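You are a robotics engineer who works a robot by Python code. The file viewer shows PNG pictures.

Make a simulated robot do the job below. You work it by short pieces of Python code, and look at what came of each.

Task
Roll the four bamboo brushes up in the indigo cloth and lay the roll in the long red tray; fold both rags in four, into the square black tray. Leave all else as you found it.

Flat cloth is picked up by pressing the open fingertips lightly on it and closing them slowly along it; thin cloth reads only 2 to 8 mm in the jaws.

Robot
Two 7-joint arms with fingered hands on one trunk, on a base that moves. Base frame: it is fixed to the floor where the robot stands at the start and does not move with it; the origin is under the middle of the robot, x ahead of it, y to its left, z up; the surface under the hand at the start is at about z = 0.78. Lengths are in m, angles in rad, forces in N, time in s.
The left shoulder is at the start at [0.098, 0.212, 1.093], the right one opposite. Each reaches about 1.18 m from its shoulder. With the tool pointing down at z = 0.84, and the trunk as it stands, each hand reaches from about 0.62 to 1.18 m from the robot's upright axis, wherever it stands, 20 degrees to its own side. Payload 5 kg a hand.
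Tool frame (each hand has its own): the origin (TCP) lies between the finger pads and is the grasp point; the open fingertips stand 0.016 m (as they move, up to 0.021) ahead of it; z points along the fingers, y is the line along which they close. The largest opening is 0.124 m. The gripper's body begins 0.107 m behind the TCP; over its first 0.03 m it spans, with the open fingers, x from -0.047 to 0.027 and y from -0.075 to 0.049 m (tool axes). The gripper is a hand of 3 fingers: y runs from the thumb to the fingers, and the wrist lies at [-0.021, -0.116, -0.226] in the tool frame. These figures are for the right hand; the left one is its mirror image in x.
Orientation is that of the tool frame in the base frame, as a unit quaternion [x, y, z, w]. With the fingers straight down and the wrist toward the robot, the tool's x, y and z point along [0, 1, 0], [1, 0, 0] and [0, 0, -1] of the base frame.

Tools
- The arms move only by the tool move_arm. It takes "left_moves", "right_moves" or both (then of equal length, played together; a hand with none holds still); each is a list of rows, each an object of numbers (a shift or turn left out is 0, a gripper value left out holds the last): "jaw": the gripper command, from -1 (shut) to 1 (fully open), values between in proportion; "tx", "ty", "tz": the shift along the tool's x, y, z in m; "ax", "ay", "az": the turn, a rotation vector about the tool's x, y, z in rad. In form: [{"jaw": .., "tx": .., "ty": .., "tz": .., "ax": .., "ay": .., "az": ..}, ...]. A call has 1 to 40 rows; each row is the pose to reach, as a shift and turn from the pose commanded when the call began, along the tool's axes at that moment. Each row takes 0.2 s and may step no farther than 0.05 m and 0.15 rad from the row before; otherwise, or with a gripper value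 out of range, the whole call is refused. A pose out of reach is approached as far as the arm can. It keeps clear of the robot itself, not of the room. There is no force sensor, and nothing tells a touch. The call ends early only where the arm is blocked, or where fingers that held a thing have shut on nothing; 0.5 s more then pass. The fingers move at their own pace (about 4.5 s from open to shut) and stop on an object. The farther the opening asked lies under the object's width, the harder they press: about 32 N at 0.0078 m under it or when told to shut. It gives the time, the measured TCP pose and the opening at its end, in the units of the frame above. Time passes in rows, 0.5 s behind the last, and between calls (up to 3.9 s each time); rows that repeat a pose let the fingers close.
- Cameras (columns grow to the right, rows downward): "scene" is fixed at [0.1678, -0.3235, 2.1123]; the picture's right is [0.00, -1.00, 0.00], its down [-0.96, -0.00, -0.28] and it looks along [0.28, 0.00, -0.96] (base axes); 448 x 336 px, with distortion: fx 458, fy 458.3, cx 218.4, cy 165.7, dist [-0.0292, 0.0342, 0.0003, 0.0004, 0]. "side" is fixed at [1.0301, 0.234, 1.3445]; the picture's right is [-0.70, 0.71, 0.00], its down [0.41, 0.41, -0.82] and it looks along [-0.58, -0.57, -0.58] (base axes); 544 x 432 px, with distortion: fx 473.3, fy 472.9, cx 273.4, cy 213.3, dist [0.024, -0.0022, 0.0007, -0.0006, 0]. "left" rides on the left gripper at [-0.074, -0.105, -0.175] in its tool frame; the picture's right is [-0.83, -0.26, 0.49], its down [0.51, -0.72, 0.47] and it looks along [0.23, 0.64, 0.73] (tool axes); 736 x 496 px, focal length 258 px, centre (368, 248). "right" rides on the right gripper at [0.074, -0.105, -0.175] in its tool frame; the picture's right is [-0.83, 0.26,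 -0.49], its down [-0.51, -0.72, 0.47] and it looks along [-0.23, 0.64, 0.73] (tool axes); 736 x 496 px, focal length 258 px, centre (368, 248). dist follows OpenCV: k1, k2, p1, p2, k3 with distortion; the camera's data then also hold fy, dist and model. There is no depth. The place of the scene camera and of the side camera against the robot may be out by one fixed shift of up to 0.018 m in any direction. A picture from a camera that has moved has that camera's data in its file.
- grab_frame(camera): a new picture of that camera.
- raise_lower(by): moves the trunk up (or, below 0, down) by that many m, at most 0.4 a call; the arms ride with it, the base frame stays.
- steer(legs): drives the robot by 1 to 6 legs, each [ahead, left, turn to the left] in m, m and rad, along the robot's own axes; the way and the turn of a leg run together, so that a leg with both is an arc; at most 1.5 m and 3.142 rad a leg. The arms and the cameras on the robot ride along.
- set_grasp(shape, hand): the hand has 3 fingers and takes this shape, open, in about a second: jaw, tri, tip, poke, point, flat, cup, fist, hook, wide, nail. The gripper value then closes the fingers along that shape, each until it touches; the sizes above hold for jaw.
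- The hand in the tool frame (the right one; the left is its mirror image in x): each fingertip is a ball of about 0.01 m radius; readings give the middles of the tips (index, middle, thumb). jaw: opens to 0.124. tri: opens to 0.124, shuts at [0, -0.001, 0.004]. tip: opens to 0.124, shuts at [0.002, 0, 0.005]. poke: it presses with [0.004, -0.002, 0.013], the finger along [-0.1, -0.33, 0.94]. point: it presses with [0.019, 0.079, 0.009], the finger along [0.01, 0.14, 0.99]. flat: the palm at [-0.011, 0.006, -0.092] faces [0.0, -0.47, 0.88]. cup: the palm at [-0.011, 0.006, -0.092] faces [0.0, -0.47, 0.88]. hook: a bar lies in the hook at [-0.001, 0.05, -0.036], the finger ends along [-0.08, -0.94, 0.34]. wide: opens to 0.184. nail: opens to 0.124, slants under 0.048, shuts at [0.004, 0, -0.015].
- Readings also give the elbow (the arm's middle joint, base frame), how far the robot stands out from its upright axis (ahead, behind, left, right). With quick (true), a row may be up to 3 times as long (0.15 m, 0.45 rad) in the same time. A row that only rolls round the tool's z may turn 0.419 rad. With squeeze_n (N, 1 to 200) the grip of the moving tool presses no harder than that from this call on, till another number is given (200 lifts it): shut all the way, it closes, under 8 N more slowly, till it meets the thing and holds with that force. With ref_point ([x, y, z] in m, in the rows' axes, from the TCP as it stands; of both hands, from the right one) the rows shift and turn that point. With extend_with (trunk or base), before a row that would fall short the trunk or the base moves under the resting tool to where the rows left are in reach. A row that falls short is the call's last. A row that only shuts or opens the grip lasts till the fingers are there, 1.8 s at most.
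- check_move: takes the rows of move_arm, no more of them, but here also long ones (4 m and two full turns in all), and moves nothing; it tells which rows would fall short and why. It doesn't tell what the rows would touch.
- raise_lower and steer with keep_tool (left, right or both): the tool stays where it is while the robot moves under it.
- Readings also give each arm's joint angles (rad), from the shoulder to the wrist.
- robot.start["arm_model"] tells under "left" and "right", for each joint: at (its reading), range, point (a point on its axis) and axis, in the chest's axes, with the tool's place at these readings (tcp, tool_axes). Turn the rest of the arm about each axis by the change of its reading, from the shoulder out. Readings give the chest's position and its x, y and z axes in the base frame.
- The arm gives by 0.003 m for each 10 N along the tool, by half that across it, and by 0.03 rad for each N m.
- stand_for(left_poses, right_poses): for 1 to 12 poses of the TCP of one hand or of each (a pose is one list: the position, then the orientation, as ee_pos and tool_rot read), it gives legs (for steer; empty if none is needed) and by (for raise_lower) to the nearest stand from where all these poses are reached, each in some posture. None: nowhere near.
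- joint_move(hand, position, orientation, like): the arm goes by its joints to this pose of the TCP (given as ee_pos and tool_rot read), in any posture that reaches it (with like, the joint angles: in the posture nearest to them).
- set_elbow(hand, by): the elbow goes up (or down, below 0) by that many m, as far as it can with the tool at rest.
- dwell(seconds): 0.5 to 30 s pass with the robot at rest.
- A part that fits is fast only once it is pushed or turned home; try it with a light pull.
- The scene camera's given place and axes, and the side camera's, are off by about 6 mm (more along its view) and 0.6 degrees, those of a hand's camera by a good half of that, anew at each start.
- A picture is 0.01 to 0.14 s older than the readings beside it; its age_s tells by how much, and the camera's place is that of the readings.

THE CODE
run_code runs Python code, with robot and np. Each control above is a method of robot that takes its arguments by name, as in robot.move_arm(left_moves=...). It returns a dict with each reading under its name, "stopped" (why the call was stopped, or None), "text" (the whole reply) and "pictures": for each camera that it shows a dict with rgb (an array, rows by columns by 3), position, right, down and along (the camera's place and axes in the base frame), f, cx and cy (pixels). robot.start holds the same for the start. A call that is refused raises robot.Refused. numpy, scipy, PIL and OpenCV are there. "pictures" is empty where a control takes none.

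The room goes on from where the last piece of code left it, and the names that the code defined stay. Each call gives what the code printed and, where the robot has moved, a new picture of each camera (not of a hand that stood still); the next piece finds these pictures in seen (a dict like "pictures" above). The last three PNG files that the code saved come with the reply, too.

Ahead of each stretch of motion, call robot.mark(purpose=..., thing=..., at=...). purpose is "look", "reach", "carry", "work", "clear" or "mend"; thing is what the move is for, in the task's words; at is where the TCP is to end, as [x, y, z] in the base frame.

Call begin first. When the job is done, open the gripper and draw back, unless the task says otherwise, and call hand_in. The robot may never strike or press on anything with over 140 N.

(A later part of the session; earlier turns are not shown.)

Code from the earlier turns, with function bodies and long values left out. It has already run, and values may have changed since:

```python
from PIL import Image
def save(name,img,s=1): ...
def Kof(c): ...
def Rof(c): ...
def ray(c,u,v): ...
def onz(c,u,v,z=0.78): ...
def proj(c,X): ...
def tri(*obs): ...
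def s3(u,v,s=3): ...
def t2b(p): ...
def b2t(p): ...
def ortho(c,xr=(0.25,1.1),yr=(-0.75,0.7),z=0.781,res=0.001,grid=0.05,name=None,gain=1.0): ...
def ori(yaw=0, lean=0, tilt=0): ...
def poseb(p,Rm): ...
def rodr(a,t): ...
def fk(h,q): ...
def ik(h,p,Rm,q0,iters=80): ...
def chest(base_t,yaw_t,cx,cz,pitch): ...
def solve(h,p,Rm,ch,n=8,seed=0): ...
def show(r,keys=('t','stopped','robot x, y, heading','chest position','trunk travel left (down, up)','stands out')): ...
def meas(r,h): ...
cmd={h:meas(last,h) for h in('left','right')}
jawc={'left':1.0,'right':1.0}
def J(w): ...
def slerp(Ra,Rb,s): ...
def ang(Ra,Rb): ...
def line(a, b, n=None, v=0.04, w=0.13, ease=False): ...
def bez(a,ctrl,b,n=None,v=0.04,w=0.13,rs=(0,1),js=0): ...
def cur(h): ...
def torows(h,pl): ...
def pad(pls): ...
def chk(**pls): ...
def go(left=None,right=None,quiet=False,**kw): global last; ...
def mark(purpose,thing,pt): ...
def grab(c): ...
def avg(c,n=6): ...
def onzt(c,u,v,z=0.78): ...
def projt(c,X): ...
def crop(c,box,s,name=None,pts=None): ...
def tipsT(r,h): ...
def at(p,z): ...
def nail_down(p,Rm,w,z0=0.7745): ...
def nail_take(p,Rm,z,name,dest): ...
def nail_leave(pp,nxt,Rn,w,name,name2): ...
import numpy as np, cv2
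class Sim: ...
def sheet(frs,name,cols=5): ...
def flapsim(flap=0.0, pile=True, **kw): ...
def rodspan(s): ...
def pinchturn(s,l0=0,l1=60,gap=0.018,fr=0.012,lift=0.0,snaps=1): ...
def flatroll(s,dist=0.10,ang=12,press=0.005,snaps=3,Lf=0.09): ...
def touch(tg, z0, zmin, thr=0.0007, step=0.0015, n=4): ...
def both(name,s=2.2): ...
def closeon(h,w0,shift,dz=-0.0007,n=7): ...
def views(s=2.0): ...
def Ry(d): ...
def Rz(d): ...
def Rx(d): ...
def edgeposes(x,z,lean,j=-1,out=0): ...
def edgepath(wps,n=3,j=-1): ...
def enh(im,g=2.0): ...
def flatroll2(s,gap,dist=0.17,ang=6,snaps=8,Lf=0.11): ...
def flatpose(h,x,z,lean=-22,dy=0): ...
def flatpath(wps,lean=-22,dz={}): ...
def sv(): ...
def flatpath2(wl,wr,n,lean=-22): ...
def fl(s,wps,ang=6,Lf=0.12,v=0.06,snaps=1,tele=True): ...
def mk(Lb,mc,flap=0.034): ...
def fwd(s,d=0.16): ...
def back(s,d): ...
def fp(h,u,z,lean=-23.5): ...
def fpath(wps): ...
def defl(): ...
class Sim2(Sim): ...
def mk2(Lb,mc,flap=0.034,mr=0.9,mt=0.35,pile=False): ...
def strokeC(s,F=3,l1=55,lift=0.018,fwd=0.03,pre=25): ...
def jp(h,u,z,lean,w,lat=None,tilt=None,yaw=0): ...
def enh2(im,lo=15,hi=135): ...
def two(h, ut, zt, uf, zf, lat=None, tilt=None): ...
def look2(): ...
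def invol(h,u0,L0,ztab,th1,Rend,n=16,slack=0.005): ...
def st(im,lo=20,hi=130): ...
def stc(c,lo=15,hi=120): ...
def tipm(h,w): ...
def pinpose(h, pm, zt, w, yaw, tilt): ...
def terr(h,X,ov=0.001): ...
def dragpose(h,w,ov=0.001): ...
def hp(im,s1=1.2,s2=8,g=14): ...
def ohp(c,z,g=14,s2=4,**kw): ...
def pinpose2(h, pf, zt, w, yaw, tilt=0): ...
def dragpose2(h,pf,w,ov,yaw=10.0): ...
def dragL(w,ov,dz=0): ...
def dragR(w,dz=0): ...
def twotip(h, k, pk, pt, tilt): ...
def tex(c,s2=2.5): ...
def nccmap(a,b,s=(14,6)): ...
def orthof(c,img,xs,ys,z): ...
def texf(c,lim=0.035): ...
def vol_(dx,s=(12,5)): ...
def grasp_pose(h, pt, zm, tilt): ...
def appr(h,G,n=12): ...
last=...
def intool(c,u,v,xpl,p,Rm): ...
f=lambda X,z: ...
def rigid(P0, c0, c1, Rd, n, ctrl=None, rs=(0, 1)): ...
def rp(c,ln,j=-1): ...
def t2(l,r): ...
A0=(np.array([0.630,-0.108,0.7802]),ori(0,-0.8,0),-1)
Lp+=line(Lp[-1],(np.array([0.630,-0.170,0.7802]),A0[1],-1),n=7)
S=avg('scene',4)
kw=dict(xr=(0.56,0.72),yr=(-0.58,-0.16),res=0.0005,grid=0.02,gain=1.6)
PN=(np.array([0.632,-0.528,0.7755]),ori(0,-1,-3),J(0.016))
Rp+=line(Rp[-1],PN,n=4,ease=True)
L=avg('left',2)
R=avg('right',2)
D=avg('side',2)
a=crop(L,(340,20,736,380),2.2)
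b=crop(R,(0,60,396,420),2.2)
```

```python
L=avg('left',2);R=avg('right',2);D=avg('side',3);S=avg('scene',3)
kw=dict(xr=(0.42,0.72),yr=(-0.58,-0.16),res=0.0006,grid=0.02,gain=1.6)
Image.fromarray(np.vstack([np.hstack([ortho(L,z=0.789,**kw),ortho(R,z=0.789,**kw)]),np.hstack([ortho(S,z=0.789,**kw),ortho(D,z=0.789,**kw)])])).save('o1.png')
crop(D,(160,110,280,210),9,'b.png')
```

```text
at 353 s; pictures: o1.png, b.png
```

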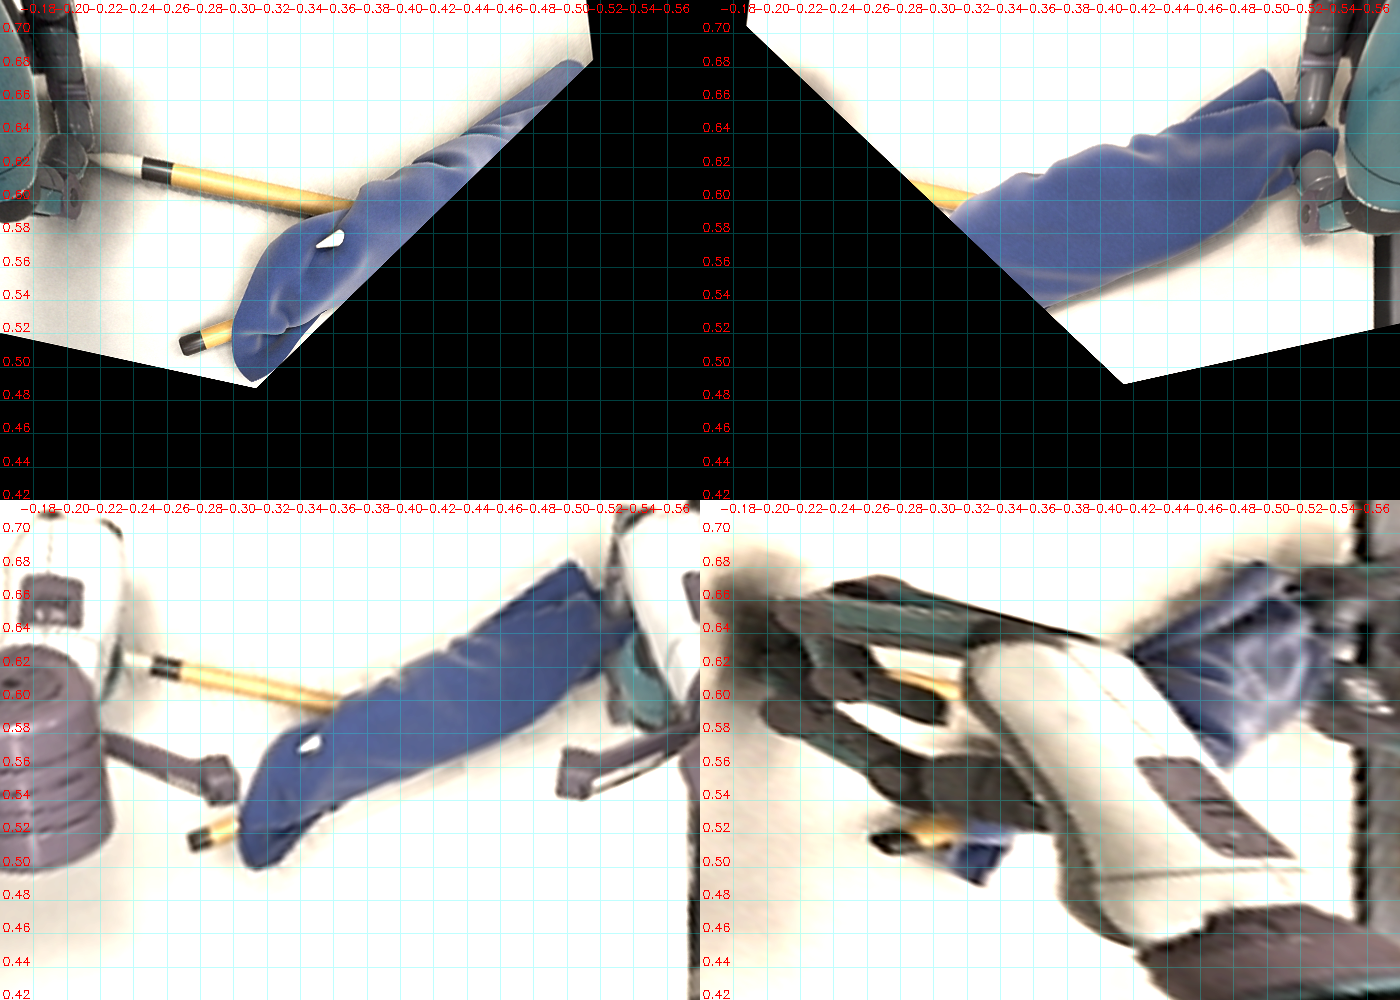

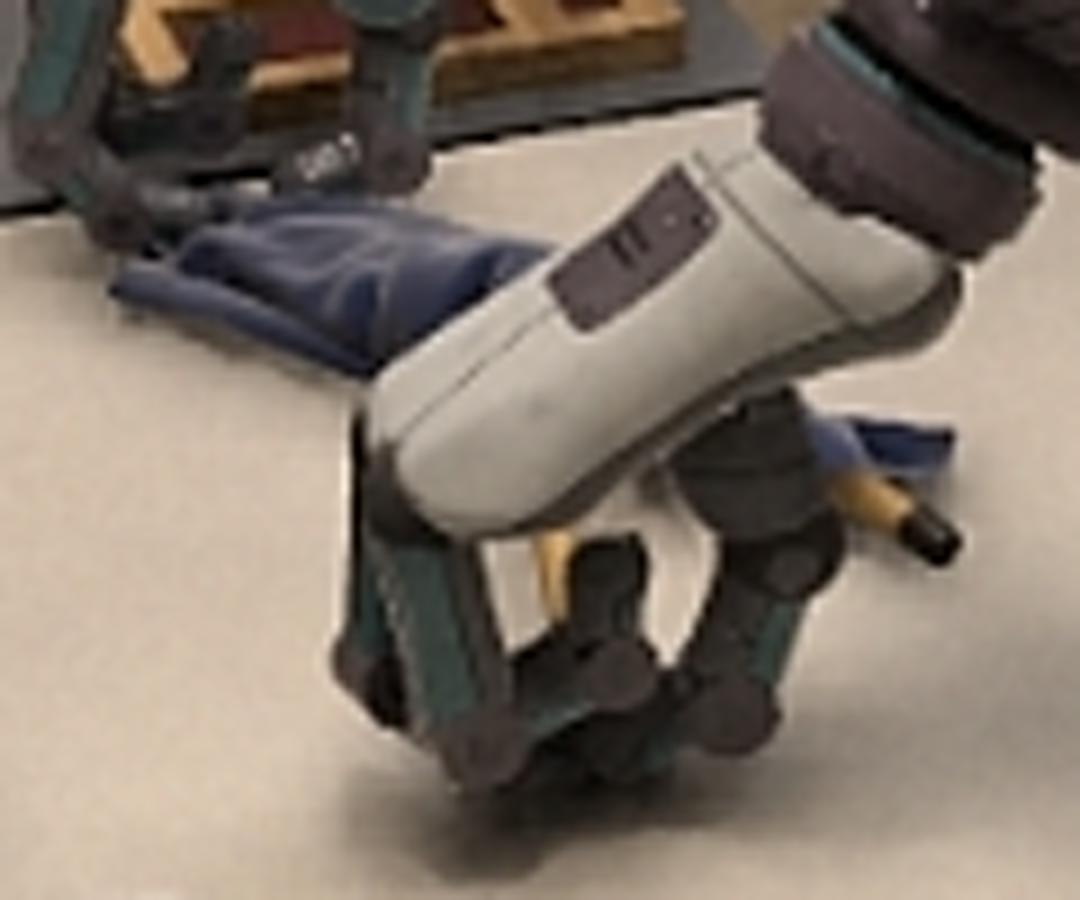

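```python
ax=np.array([0.196,0.98,0]);gA=np.array([0.626,-0.215,0])-ax*0.072
RA=ori(-11.3,-1.5,0);wq=0.024
off=RA@np.array([-0.004,-0.001,0]);GA=at(gA-off,0.7785)
mark('mend','stray brush',GA)
pl,Rl,_=cur('left')
Lp=[(pl+[0,0.006,0.003],Rl,J(wq))];Lp+=bez(Lp[-1],[at(pl+[0,0.01,0],0.815),at(GA,0.815)],(at(GA,0.795),RA,J(wq)),n=9)
go(left=Lp,squeeze_n=5)
print(tipsT(last,'left'))
L=grab('left');Image.fromarray(ortho(L,xr=(0.52,0.68),yr=(-0.40,-0.18),z=0.788,res=0.0003,grid=0.02,gain=1.5)).save('o1.png')
```

```text
t 355.0 left at [ 0.6135 -0.2822  0.7951] err mm [-0.1 -0.3  0.1] rot [-0.001  0.002 -0.   ] w 0.025 tips [[-0.0056, 0.0218, -0.0145], [0.0126, -0.0046, -0.0566], [-0.0028, -0.0233, -0.0166]]
[[ 0.6335 -0.2919  0.8101]
 [ 0.6102 -0.2686  0.8516]
 [ 0.5898 -0.2803  0.8111]]
at 355 s; pictures: scene, left, side, o1.png
```

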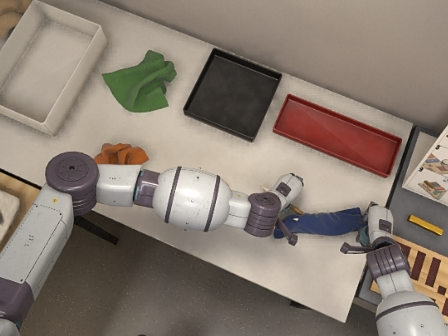

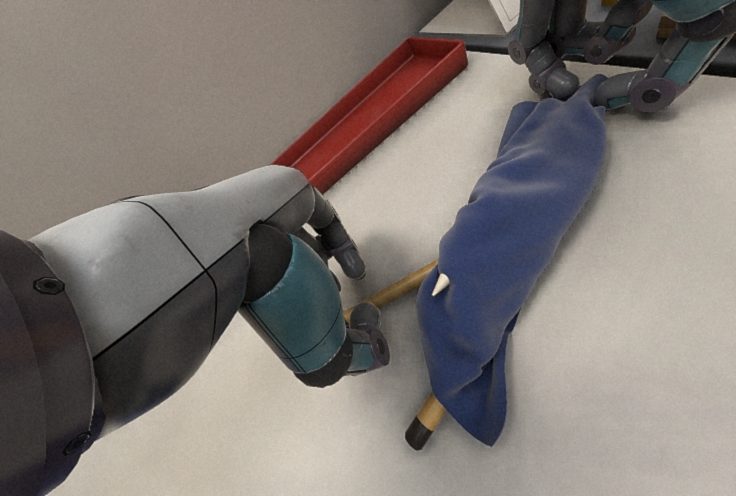

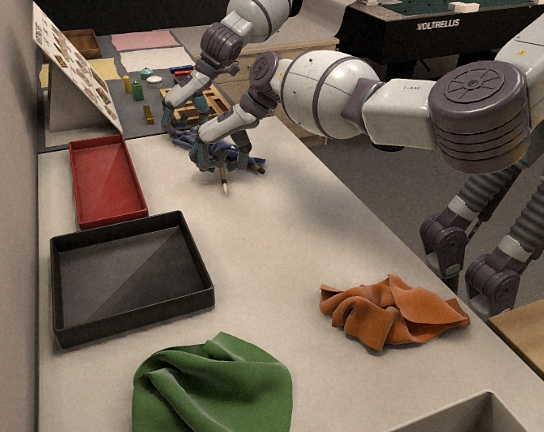

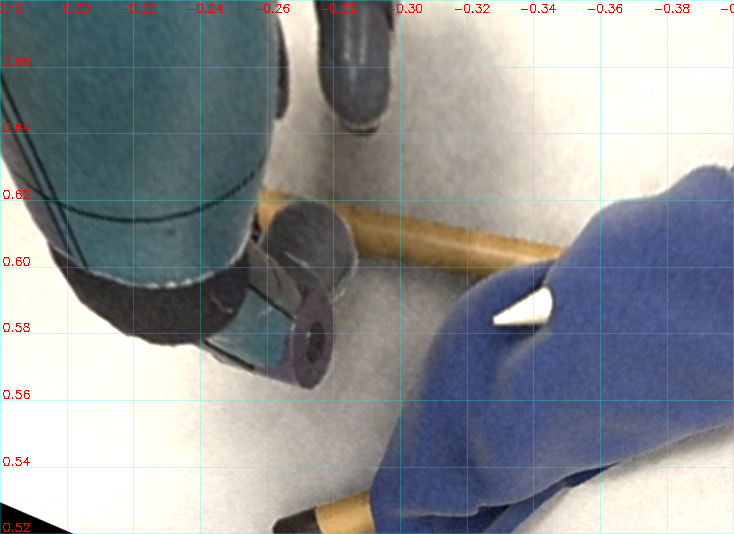

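```python
mark('mend','stray brush',GA)
Lp=line(cur('left'),(GA,RA,J(wq)),n=4,ease=True)+[(GA,RA,-1)]
go(left=Lp,squeeze_n=5)
p1=GA+[0,0,0.003]+ax*0.07
mark('mend','stray brush, draw it out',p1)
go(left=[(GA+[0,0,0.003],RA,-1)]+line((GA+[0,0,0.003],RA,-1),(p1,RA,-1),n=7,ease=True),squeeze_n=5)
```

```text
t 358.0 left at [ 0.6131 -0.2819  0.7789] err mm [-0.5 -0.1  0.4] rot [-0.004  0.002 -0.   ] w 0.0059 tips [[-0.0067, 0.0114, -0.0144], [0.0116, -0.0046, -0.0639], [-0.0033, -0.0149, -0.0176]]
t 360.3 left at [ 0.6272 -0.2133  0.7811] err mm [-0.1 -0.1 -0.4] rot [-0.002  0.001 -0.   ] w 0.0051 tips [[-0.0057, 0.0113, -0.0136], [0.0118, -0.0029, -0.0689], [-0.0033, -0.0149, -0.0176]]
at 360 s; pictures: scene, left, side
```

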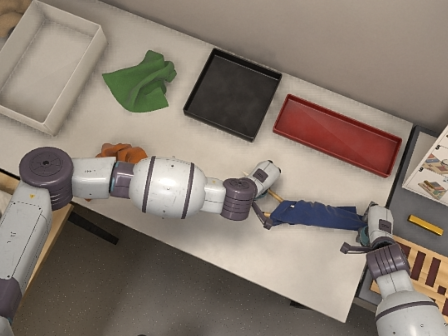

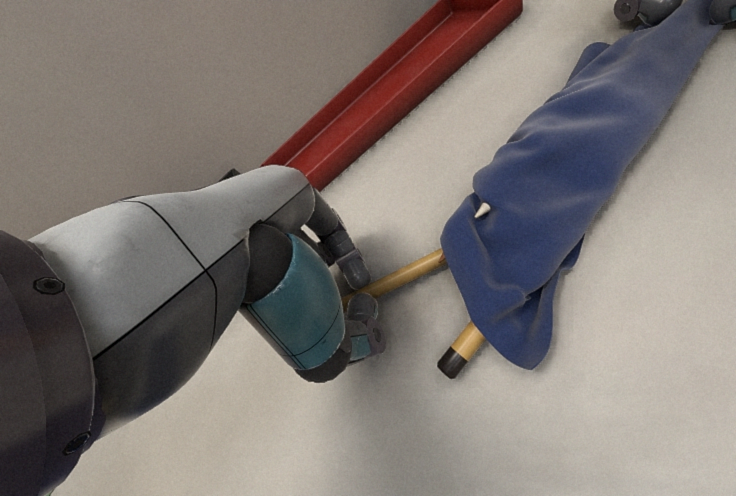

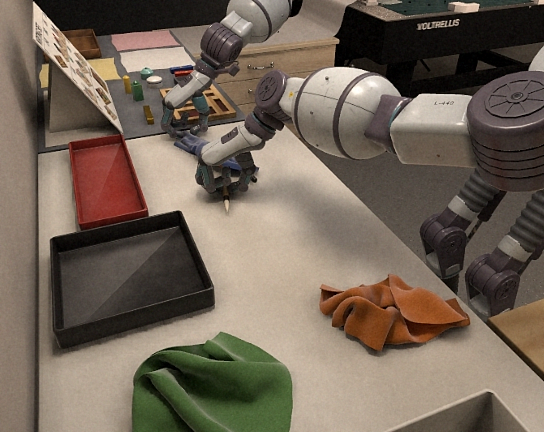

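```python
L=avg('left',2);R=avg('right',2);D=avg('side',2);S=avg('scene',2)
kw=dict(xr=(0.48,0.72),yr=(-0.58,-0.12),res=0.0006,grid=0.02,gain=1.6)
Image.fromarray(np.vstack([np.hstack([ortho(L,z=0.789,**kw),ortho(R,z=0.789,**kw)]),np.hstack([ortho(S,z=0.789,**kw),ortho(D,z=0.789,**kw)])])).save('o1.png')
```

```text
at 360 s; pictures: o1.png
```

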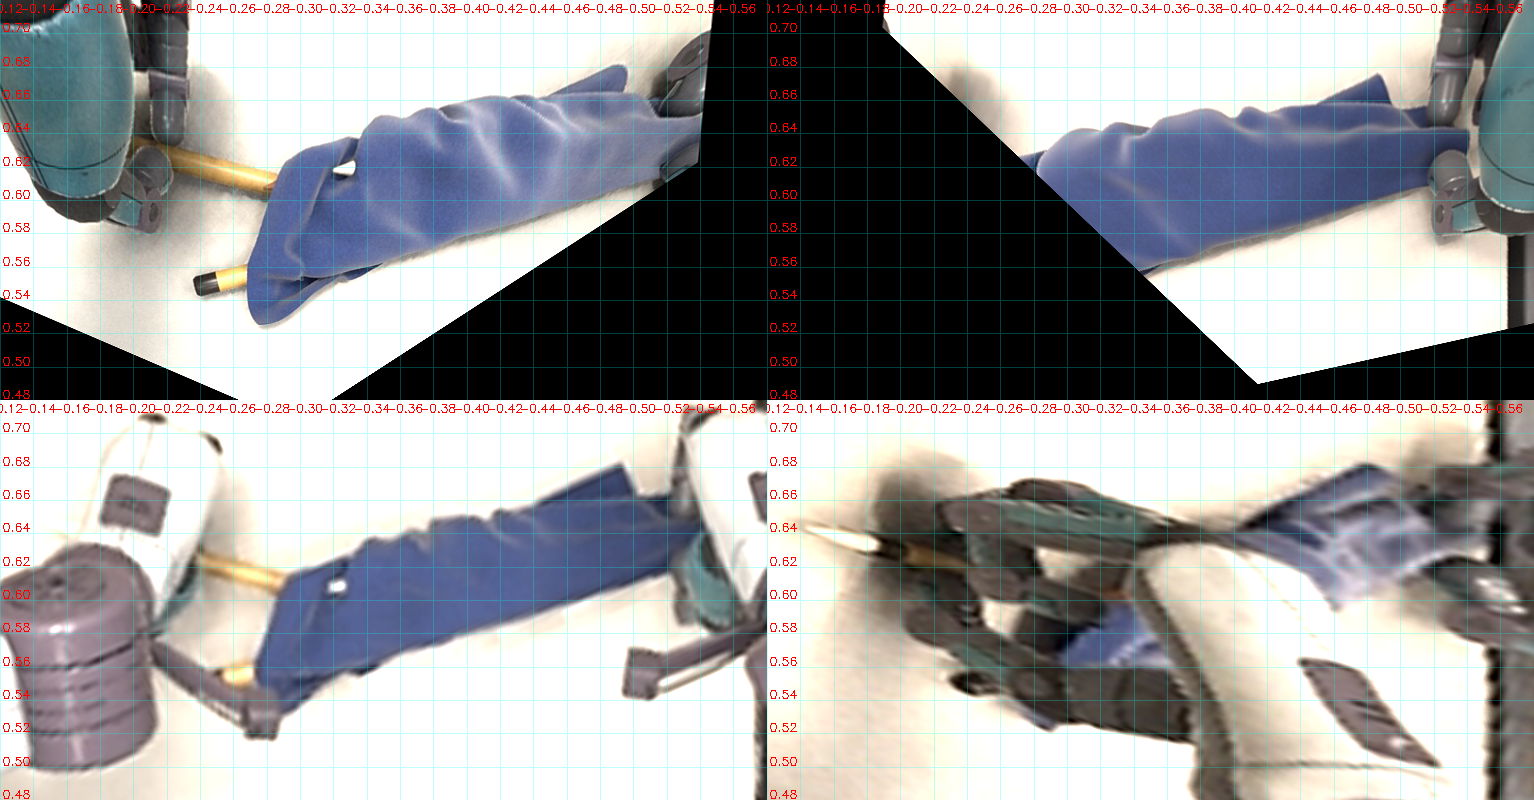

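```python
R0_=ori(0,-1.5,0);pk=np.array([0.655,-0.012,0.7815])
mark('mend','stray brush, lay it aside',pk)
Lp=bez(cur('left'),[cur('left')[0]+ax*0.12],(pk,R0_,-1),n=13,rs=(0.4,1))
go(left=Lp,squeeze_n=5)
L=grab('left');S=avg('scene',2)
kw=dict(xr=(0.48,0.72),yr=(-0.58,0.10),res=0.0007,grid=0.02,gain=1.4)
Image.fromarray(np.vstack([ortho(L,z=0.789,**kw),ortho(S,z=0.789,**kw)])).save('o1.png')
```

```text
t 363.3 left at [ 0.6547 -0.0117  0.7818] err mm [-0.3  0.3  0.3] rot [-0.     0.    -0.006] w 0.0051 tips [[-0.0057, 0.0113, -0.0136], [0.0118, -0.0029, -0.0689], [-0.0033, -0.0149, -0.0176]]
at 363 s; pictures: scene, left, side, o1.png
```

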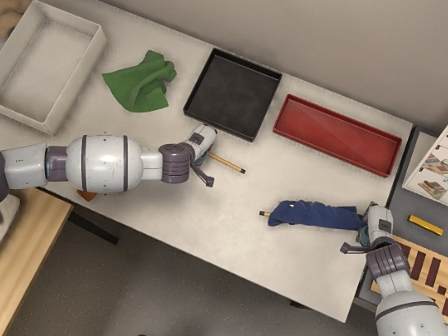

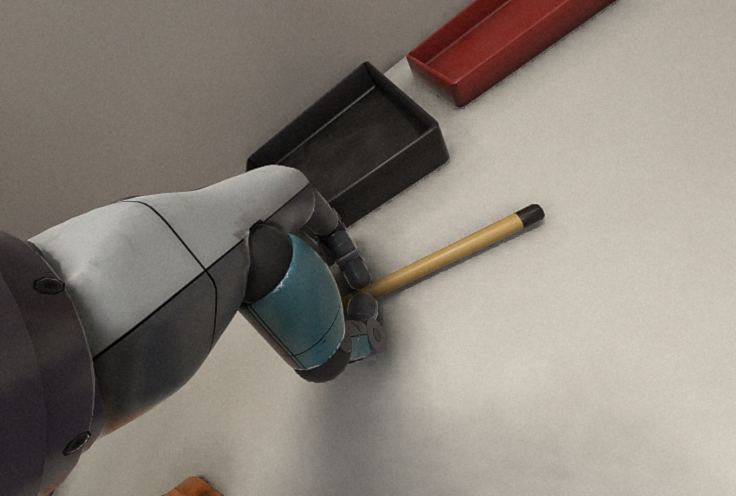

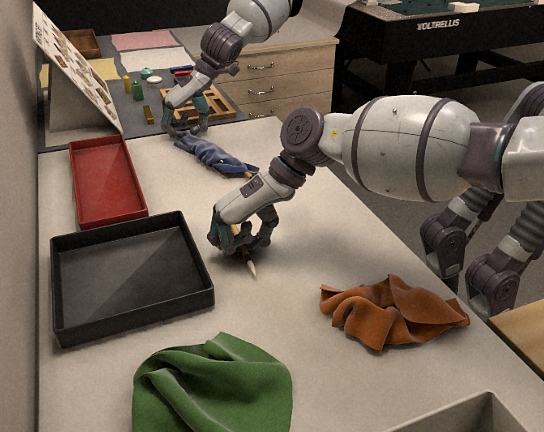

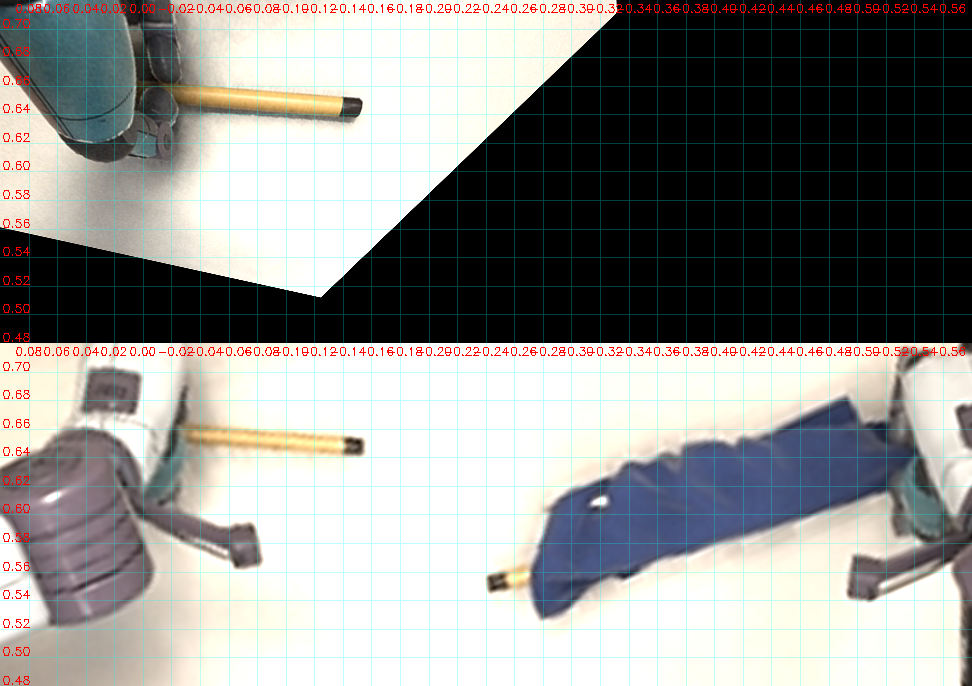

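```python
pk2=at(pk,0.7790)
mark('clear','stray brush',at(pk,0.82))
Lp=[(pk2,R0_,-1)]+[(pk2,R0_,J(w)) for w in(0.013,0.019,0.024)]+[(at(pk,0.79),R0_,J(wq))]
go(left=Lp,squeeze_n=5,quiet=True)
RB=ori(10,-1.5,0);gB=np.array([0.5525,-0.248,0]);GB=at(gB-RB@np.array([-0.004,-0.001,0]),0.7785)
mark('mend','second brush',GB)
go(left=bez(cur('left'),[at(pk,0.85),at(GB,0.85)],(at(GB,0.800),RB,J(wq)),n=11),squeeze_n=5)
print(tipsT(last,'left'))
L=grab('left');S=avg('scene',2);D=avg('side',2)
Image.fromarray(ortho(L,xr=(0.50,0.64),yr=(-0.36,-0.20),z=0.79,res=0.0003,grid=0.02,gain=1.5)).save('o1.png');crop(D,(170,130,330,300),5,'b.png')
```

```text
t 368.6 left at [ 0.5522 -0.2445  0.8002] err mm [-0.6 -0.7  0.2] rot [0.    0.001 0.   ] w 0.0231 tips [[-0.0052, 0.0222, -0.0143], [0.0127, -0.0053, -0.0571], [-0.0022, -0.022, -0.0175]]
[[ 0.5746 -0.2459  0.8151]
 [ 0.5433 -0.2332  0.8571]
 [ 0.5305 -0.2506  0.8171]]
at 369 s; pictures: scene, left, side, o1.png, b.png
```

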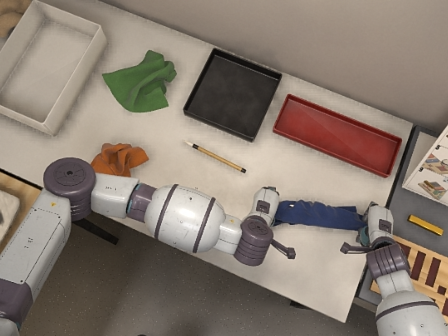

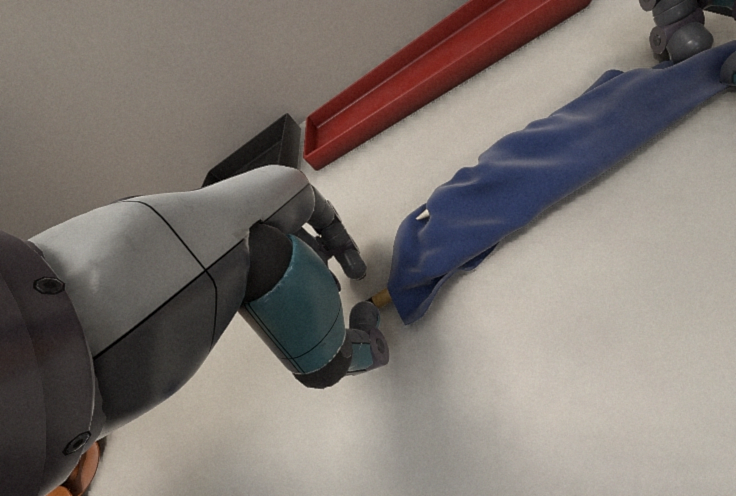

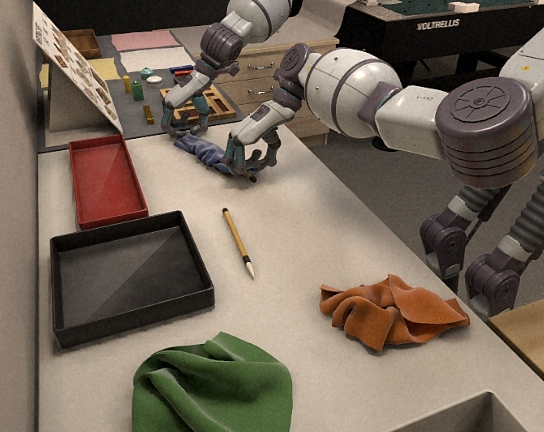

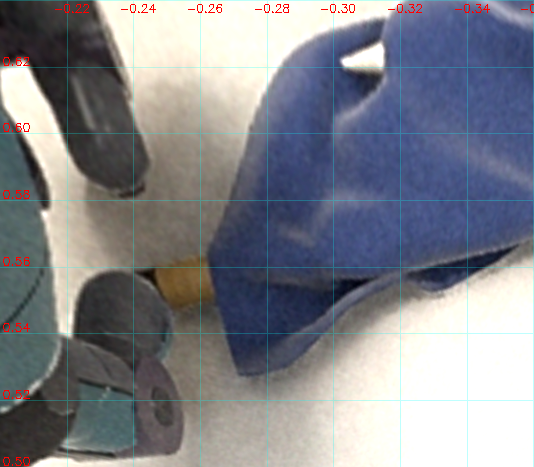

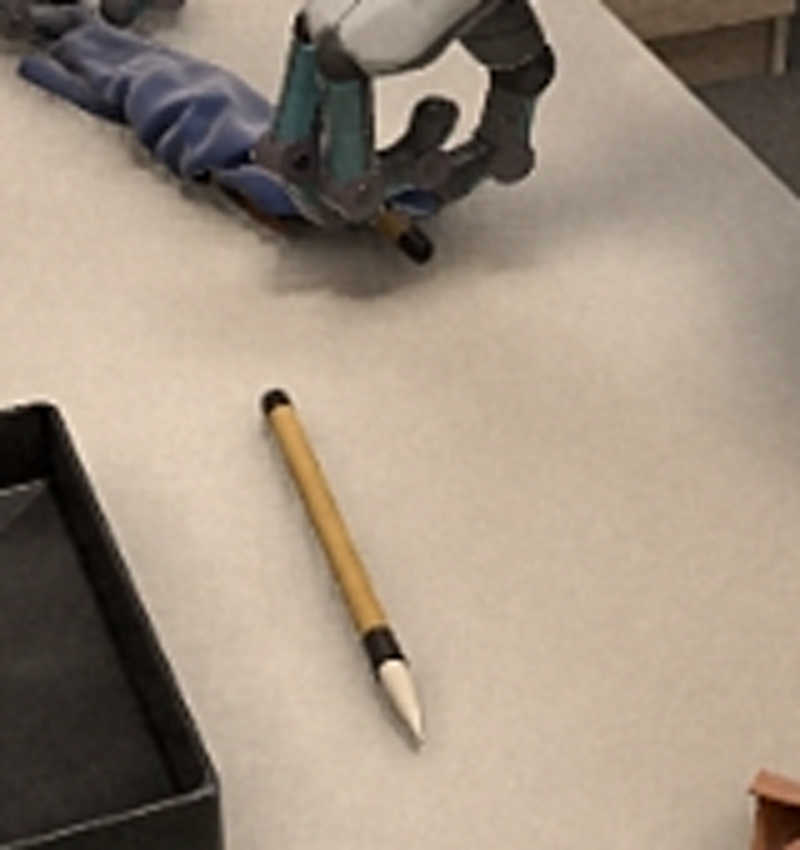

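```python
GB=GB+[0.001,-0.001,0]
mark('mend','second brush',GB)
go(left=line(cur('left'),(GB,RB,J(wq)),n=4,ease=True)+[(GB,RB,-1)],squeeze_n=5)
ab=np.array([-np.sin(np.radians(10)),np.cos(np.radians(10)),0]);pk=np.array([0.535,0.04,0.7815])
mark('mend','second brush, draw it out',pk)
go(left=bez((at(GB,0.7805),RB,-1),[at(GB,0.7815)+ab*0.2],(pk,R0_,-1),n=20,rs=(0.55,1)),squeeze_n=5)
L=grab('left');S=avg('scene',2);D=avg('side',2)
kw=dict(xr=(0.46,0.72),yr=(-0.58,0.10),res=0.0007,grid=0.02,gain=1.4)
Image.fromarray(np.vstack([ortho(L,z=0.789,**kw),ortho(S,z=0.789,**kw)])).save('o1.png');crop(D,(160,110,300,220),8,'b.png')
```

```text
t 371.2 left at [ 0.5533 -0.2451  0.7793] err mm [-0.5 -0.2  0.8] rot [-0.003 -0.     0.   ] w 0.0055 tips [[-0.0065, 0.0115, -0.0146], [0.0117, -0.0052, -0.0628], [-0.003, -0.0161, -0.0168]]
t 375.8 left at [0.5344 0.0403 0.7814] err mm [-0.6  0.3 -0.1] rot [ 0.002 -0.004  0.004] w 0.0049 tips [[-0.0065, 0.0115, -0.0146], [0.0115, -0.0035, -0.0688], [-0.003, -0.0161, -0.0168]]
at 376 s; pictures: scene, left, side, o1.png, b.png
```

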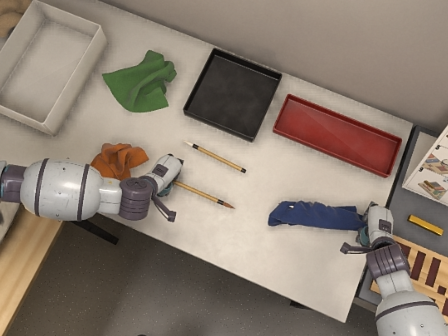

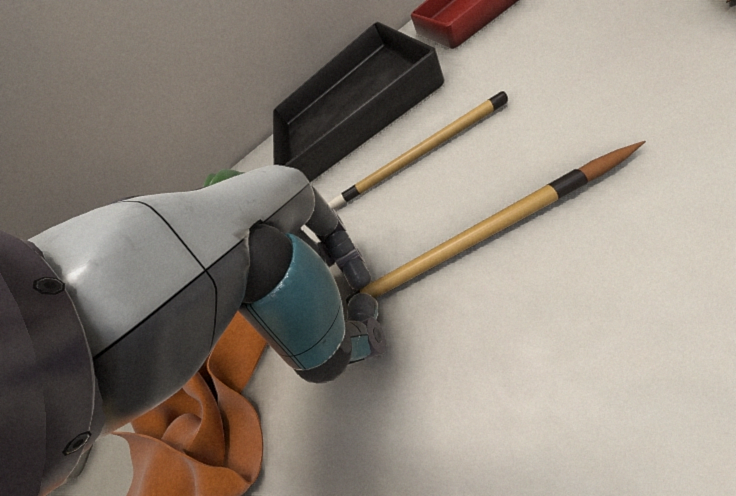

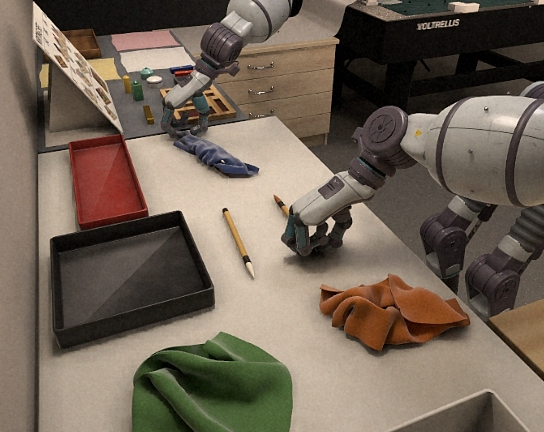

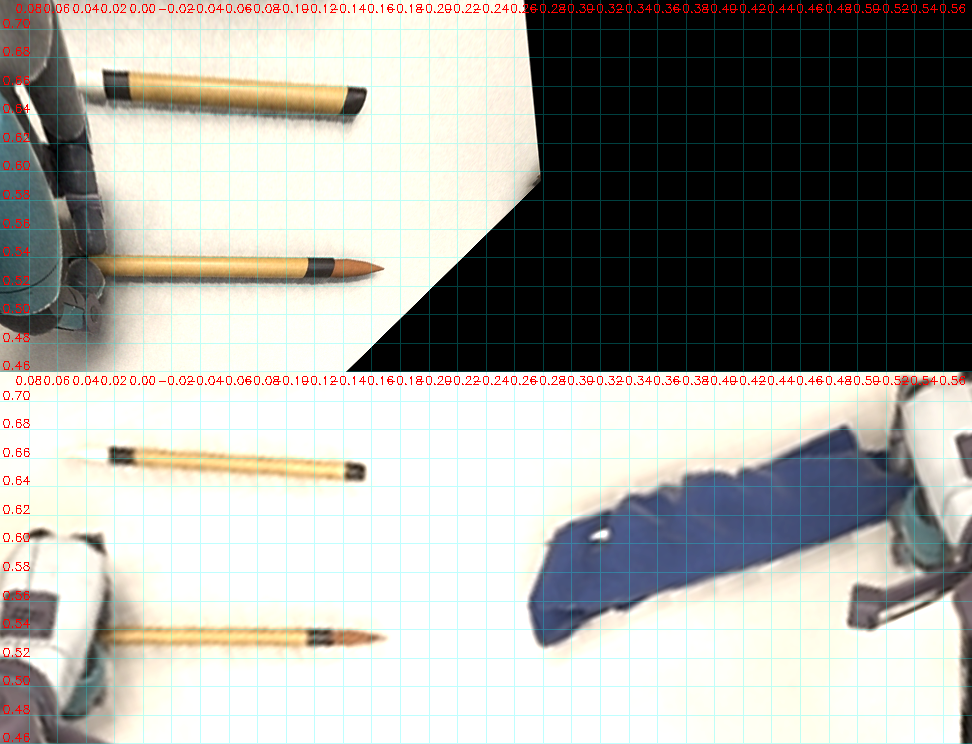

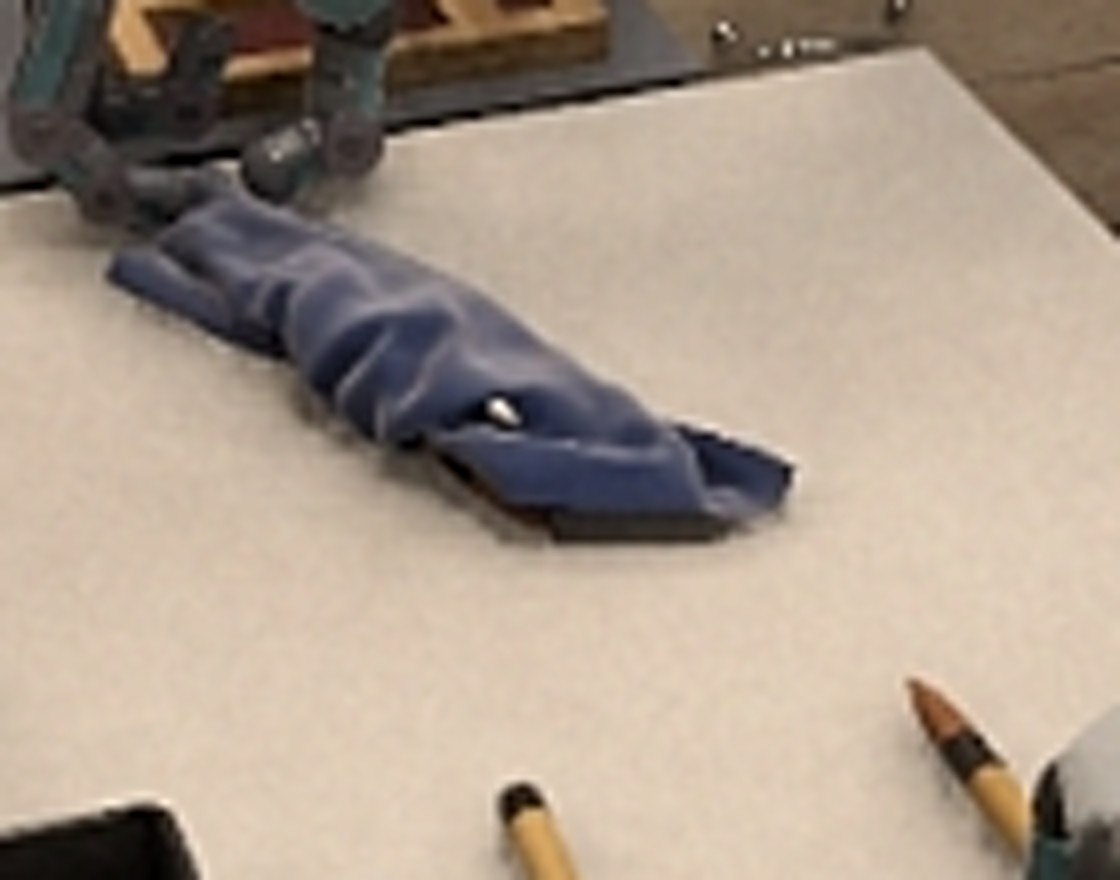

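```python
pk2=at(pk,0.7790)
mark('clear','second brush',at(pk,0.87))
Lp=[(pk2,R0_,-1)]+[(pk2,R0_,J(w)) for w in(0.013,0.019,0.024)]+[(at(pk,0.79),R0_,J(wq))]
Lp+=bez(Lp[-1],[at(pk,0.86)],(np.array([0.55,-0.03,0.88]),R0_,J(wq)),n=5)
go(left=Lp,squeeze_n=5,quiet=True)
mark('mend','indigo cloth',cur('right')[0])
r=robot.steer(legs=[[0,-0.20,0.006]],keep_tool='right');last=r;print(r['text'])
for h in('left','right'): cmd[h]=meas(r,h);print(h,cmd[h][0])
print(b2t(list(r['robot x, y, heading'][:2])+[0]) if 'robot x, y, heading' in r else [k for k in r])
```

```text
t: 384.0
left_ee_pos: [0.4118, -0.4272, 0.8805]
left_tool_rot: [0.834, 0.552, 0.009, 0.012]
left_width: 0.0254
left_shape: nail
left_fingertips: [[-0.0047, 0.0219, -0.0146], [0.0119, -0.0046, -0.0567], [-0.0014, -0.0231, -0.0168]]
left_joint angles: [1.566, 0.784, -1.56, 2.098, 0.525, -1.36, 1.445]
left_elbow: [0.349, 0.078, 1.1539]
right_ee_pos: [0.3673, -0.7364, 0.7754]
right_tool_rot: [0.837, 0.547, 0.027, -0.007]
right_width: 0.0159
right_shape: nail
right_fingertips: [[0.005, 0.017, -0.0139], [-0.0126, -0.0041, -0.0566], [0.002, -0.0187, -0.0165]]
right_joint angles: [1.321, 0.894, -1.368, 1.784, 0.534, -0.963, 1.157]
right_elbow: [-0.1499, -0.8891, 1.1039]
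trunk travel left (down, up): [-0.482, 0.081]
robot x, y, heading: [-0.2196, -0.2442, -0.413]
stands out: [0.81, 0.26, 0.6, 0.65]
chest position: [-0.1868, -0.2593, 1.3002]
chest axes: [[0.8491, -0.3716, -0.3755], [0.4011, 0.916, 0.0003], [0.3438, -0.1509, 0.9268]]
left [ 0.5486 -0.226   0.8805]
right [ 0.632  -0.5271  0.7754]
[-0.1031 -0.3118  0.    ]
at 384 s; pictures: scene, left, side
```

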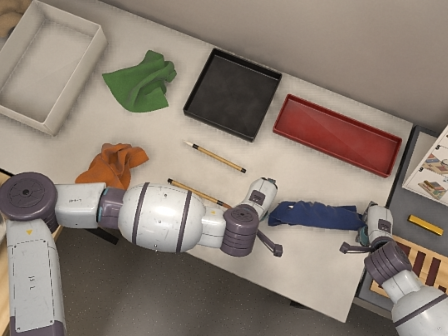

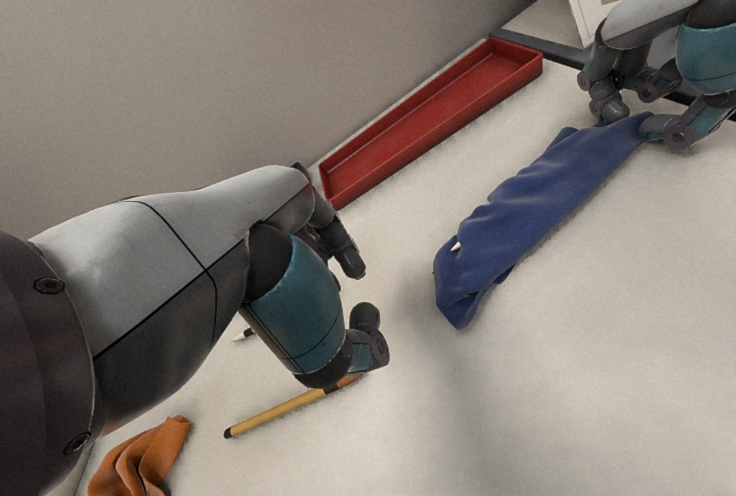

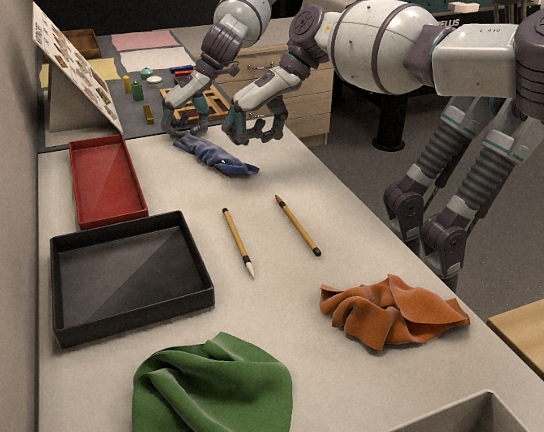

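```python
pr,Rr,jr=cur('right')
H=(np.array([0.665,-0.49,0.835]),ori(15,0,0),J(0.03))
mark('mend','indigo cloth, free corner',H[0])
go(right=[(at(pr,0.785),Rr,J(0.02))]+bez((at(pr,0.785),Rr,J(0.03)),[at(pr,0.835)],H,n=5),squeeze_n=20)
for h in('right','left'):
    r=robot.set_grasp(shape='tip',hand=h);last=r;jawc[h]=1.0
L=avg('left',4);R=avg('right',4);D=avg('side',4)
a=crop(L,(420,80,700,340),3);b=crop(R,(40,160,420,420),3)
Image.fromarray(np.clip(np.hstack([a,b])*1.5,0,255).astype(np.uint8)).save('a.png');crop(D,(160,110,280,190),9,'b.png')
Image.fromarray(ortho(R,xr=(0.52,0.72),yr=(-0.56,-0.26),z=0.786,res=0.0003,grid=0.02,gain=1.6)).save('o1.png')
```

```text
t 385.6 right at [ 0.6652 -0.4901  0.8354] err mm [ 0.2 -0.1  0.4] rot [-0.006  0.001 -0.002] w 0.0293 tips [[0.0035, 0.0248, -0.0137], [-0.0126, -0.0041, -0.0566], [0.0039, -0.0263, -0.0154]]
at 390 s; pictures: scene, right, left, side, a.png, b.png, o1.png
```

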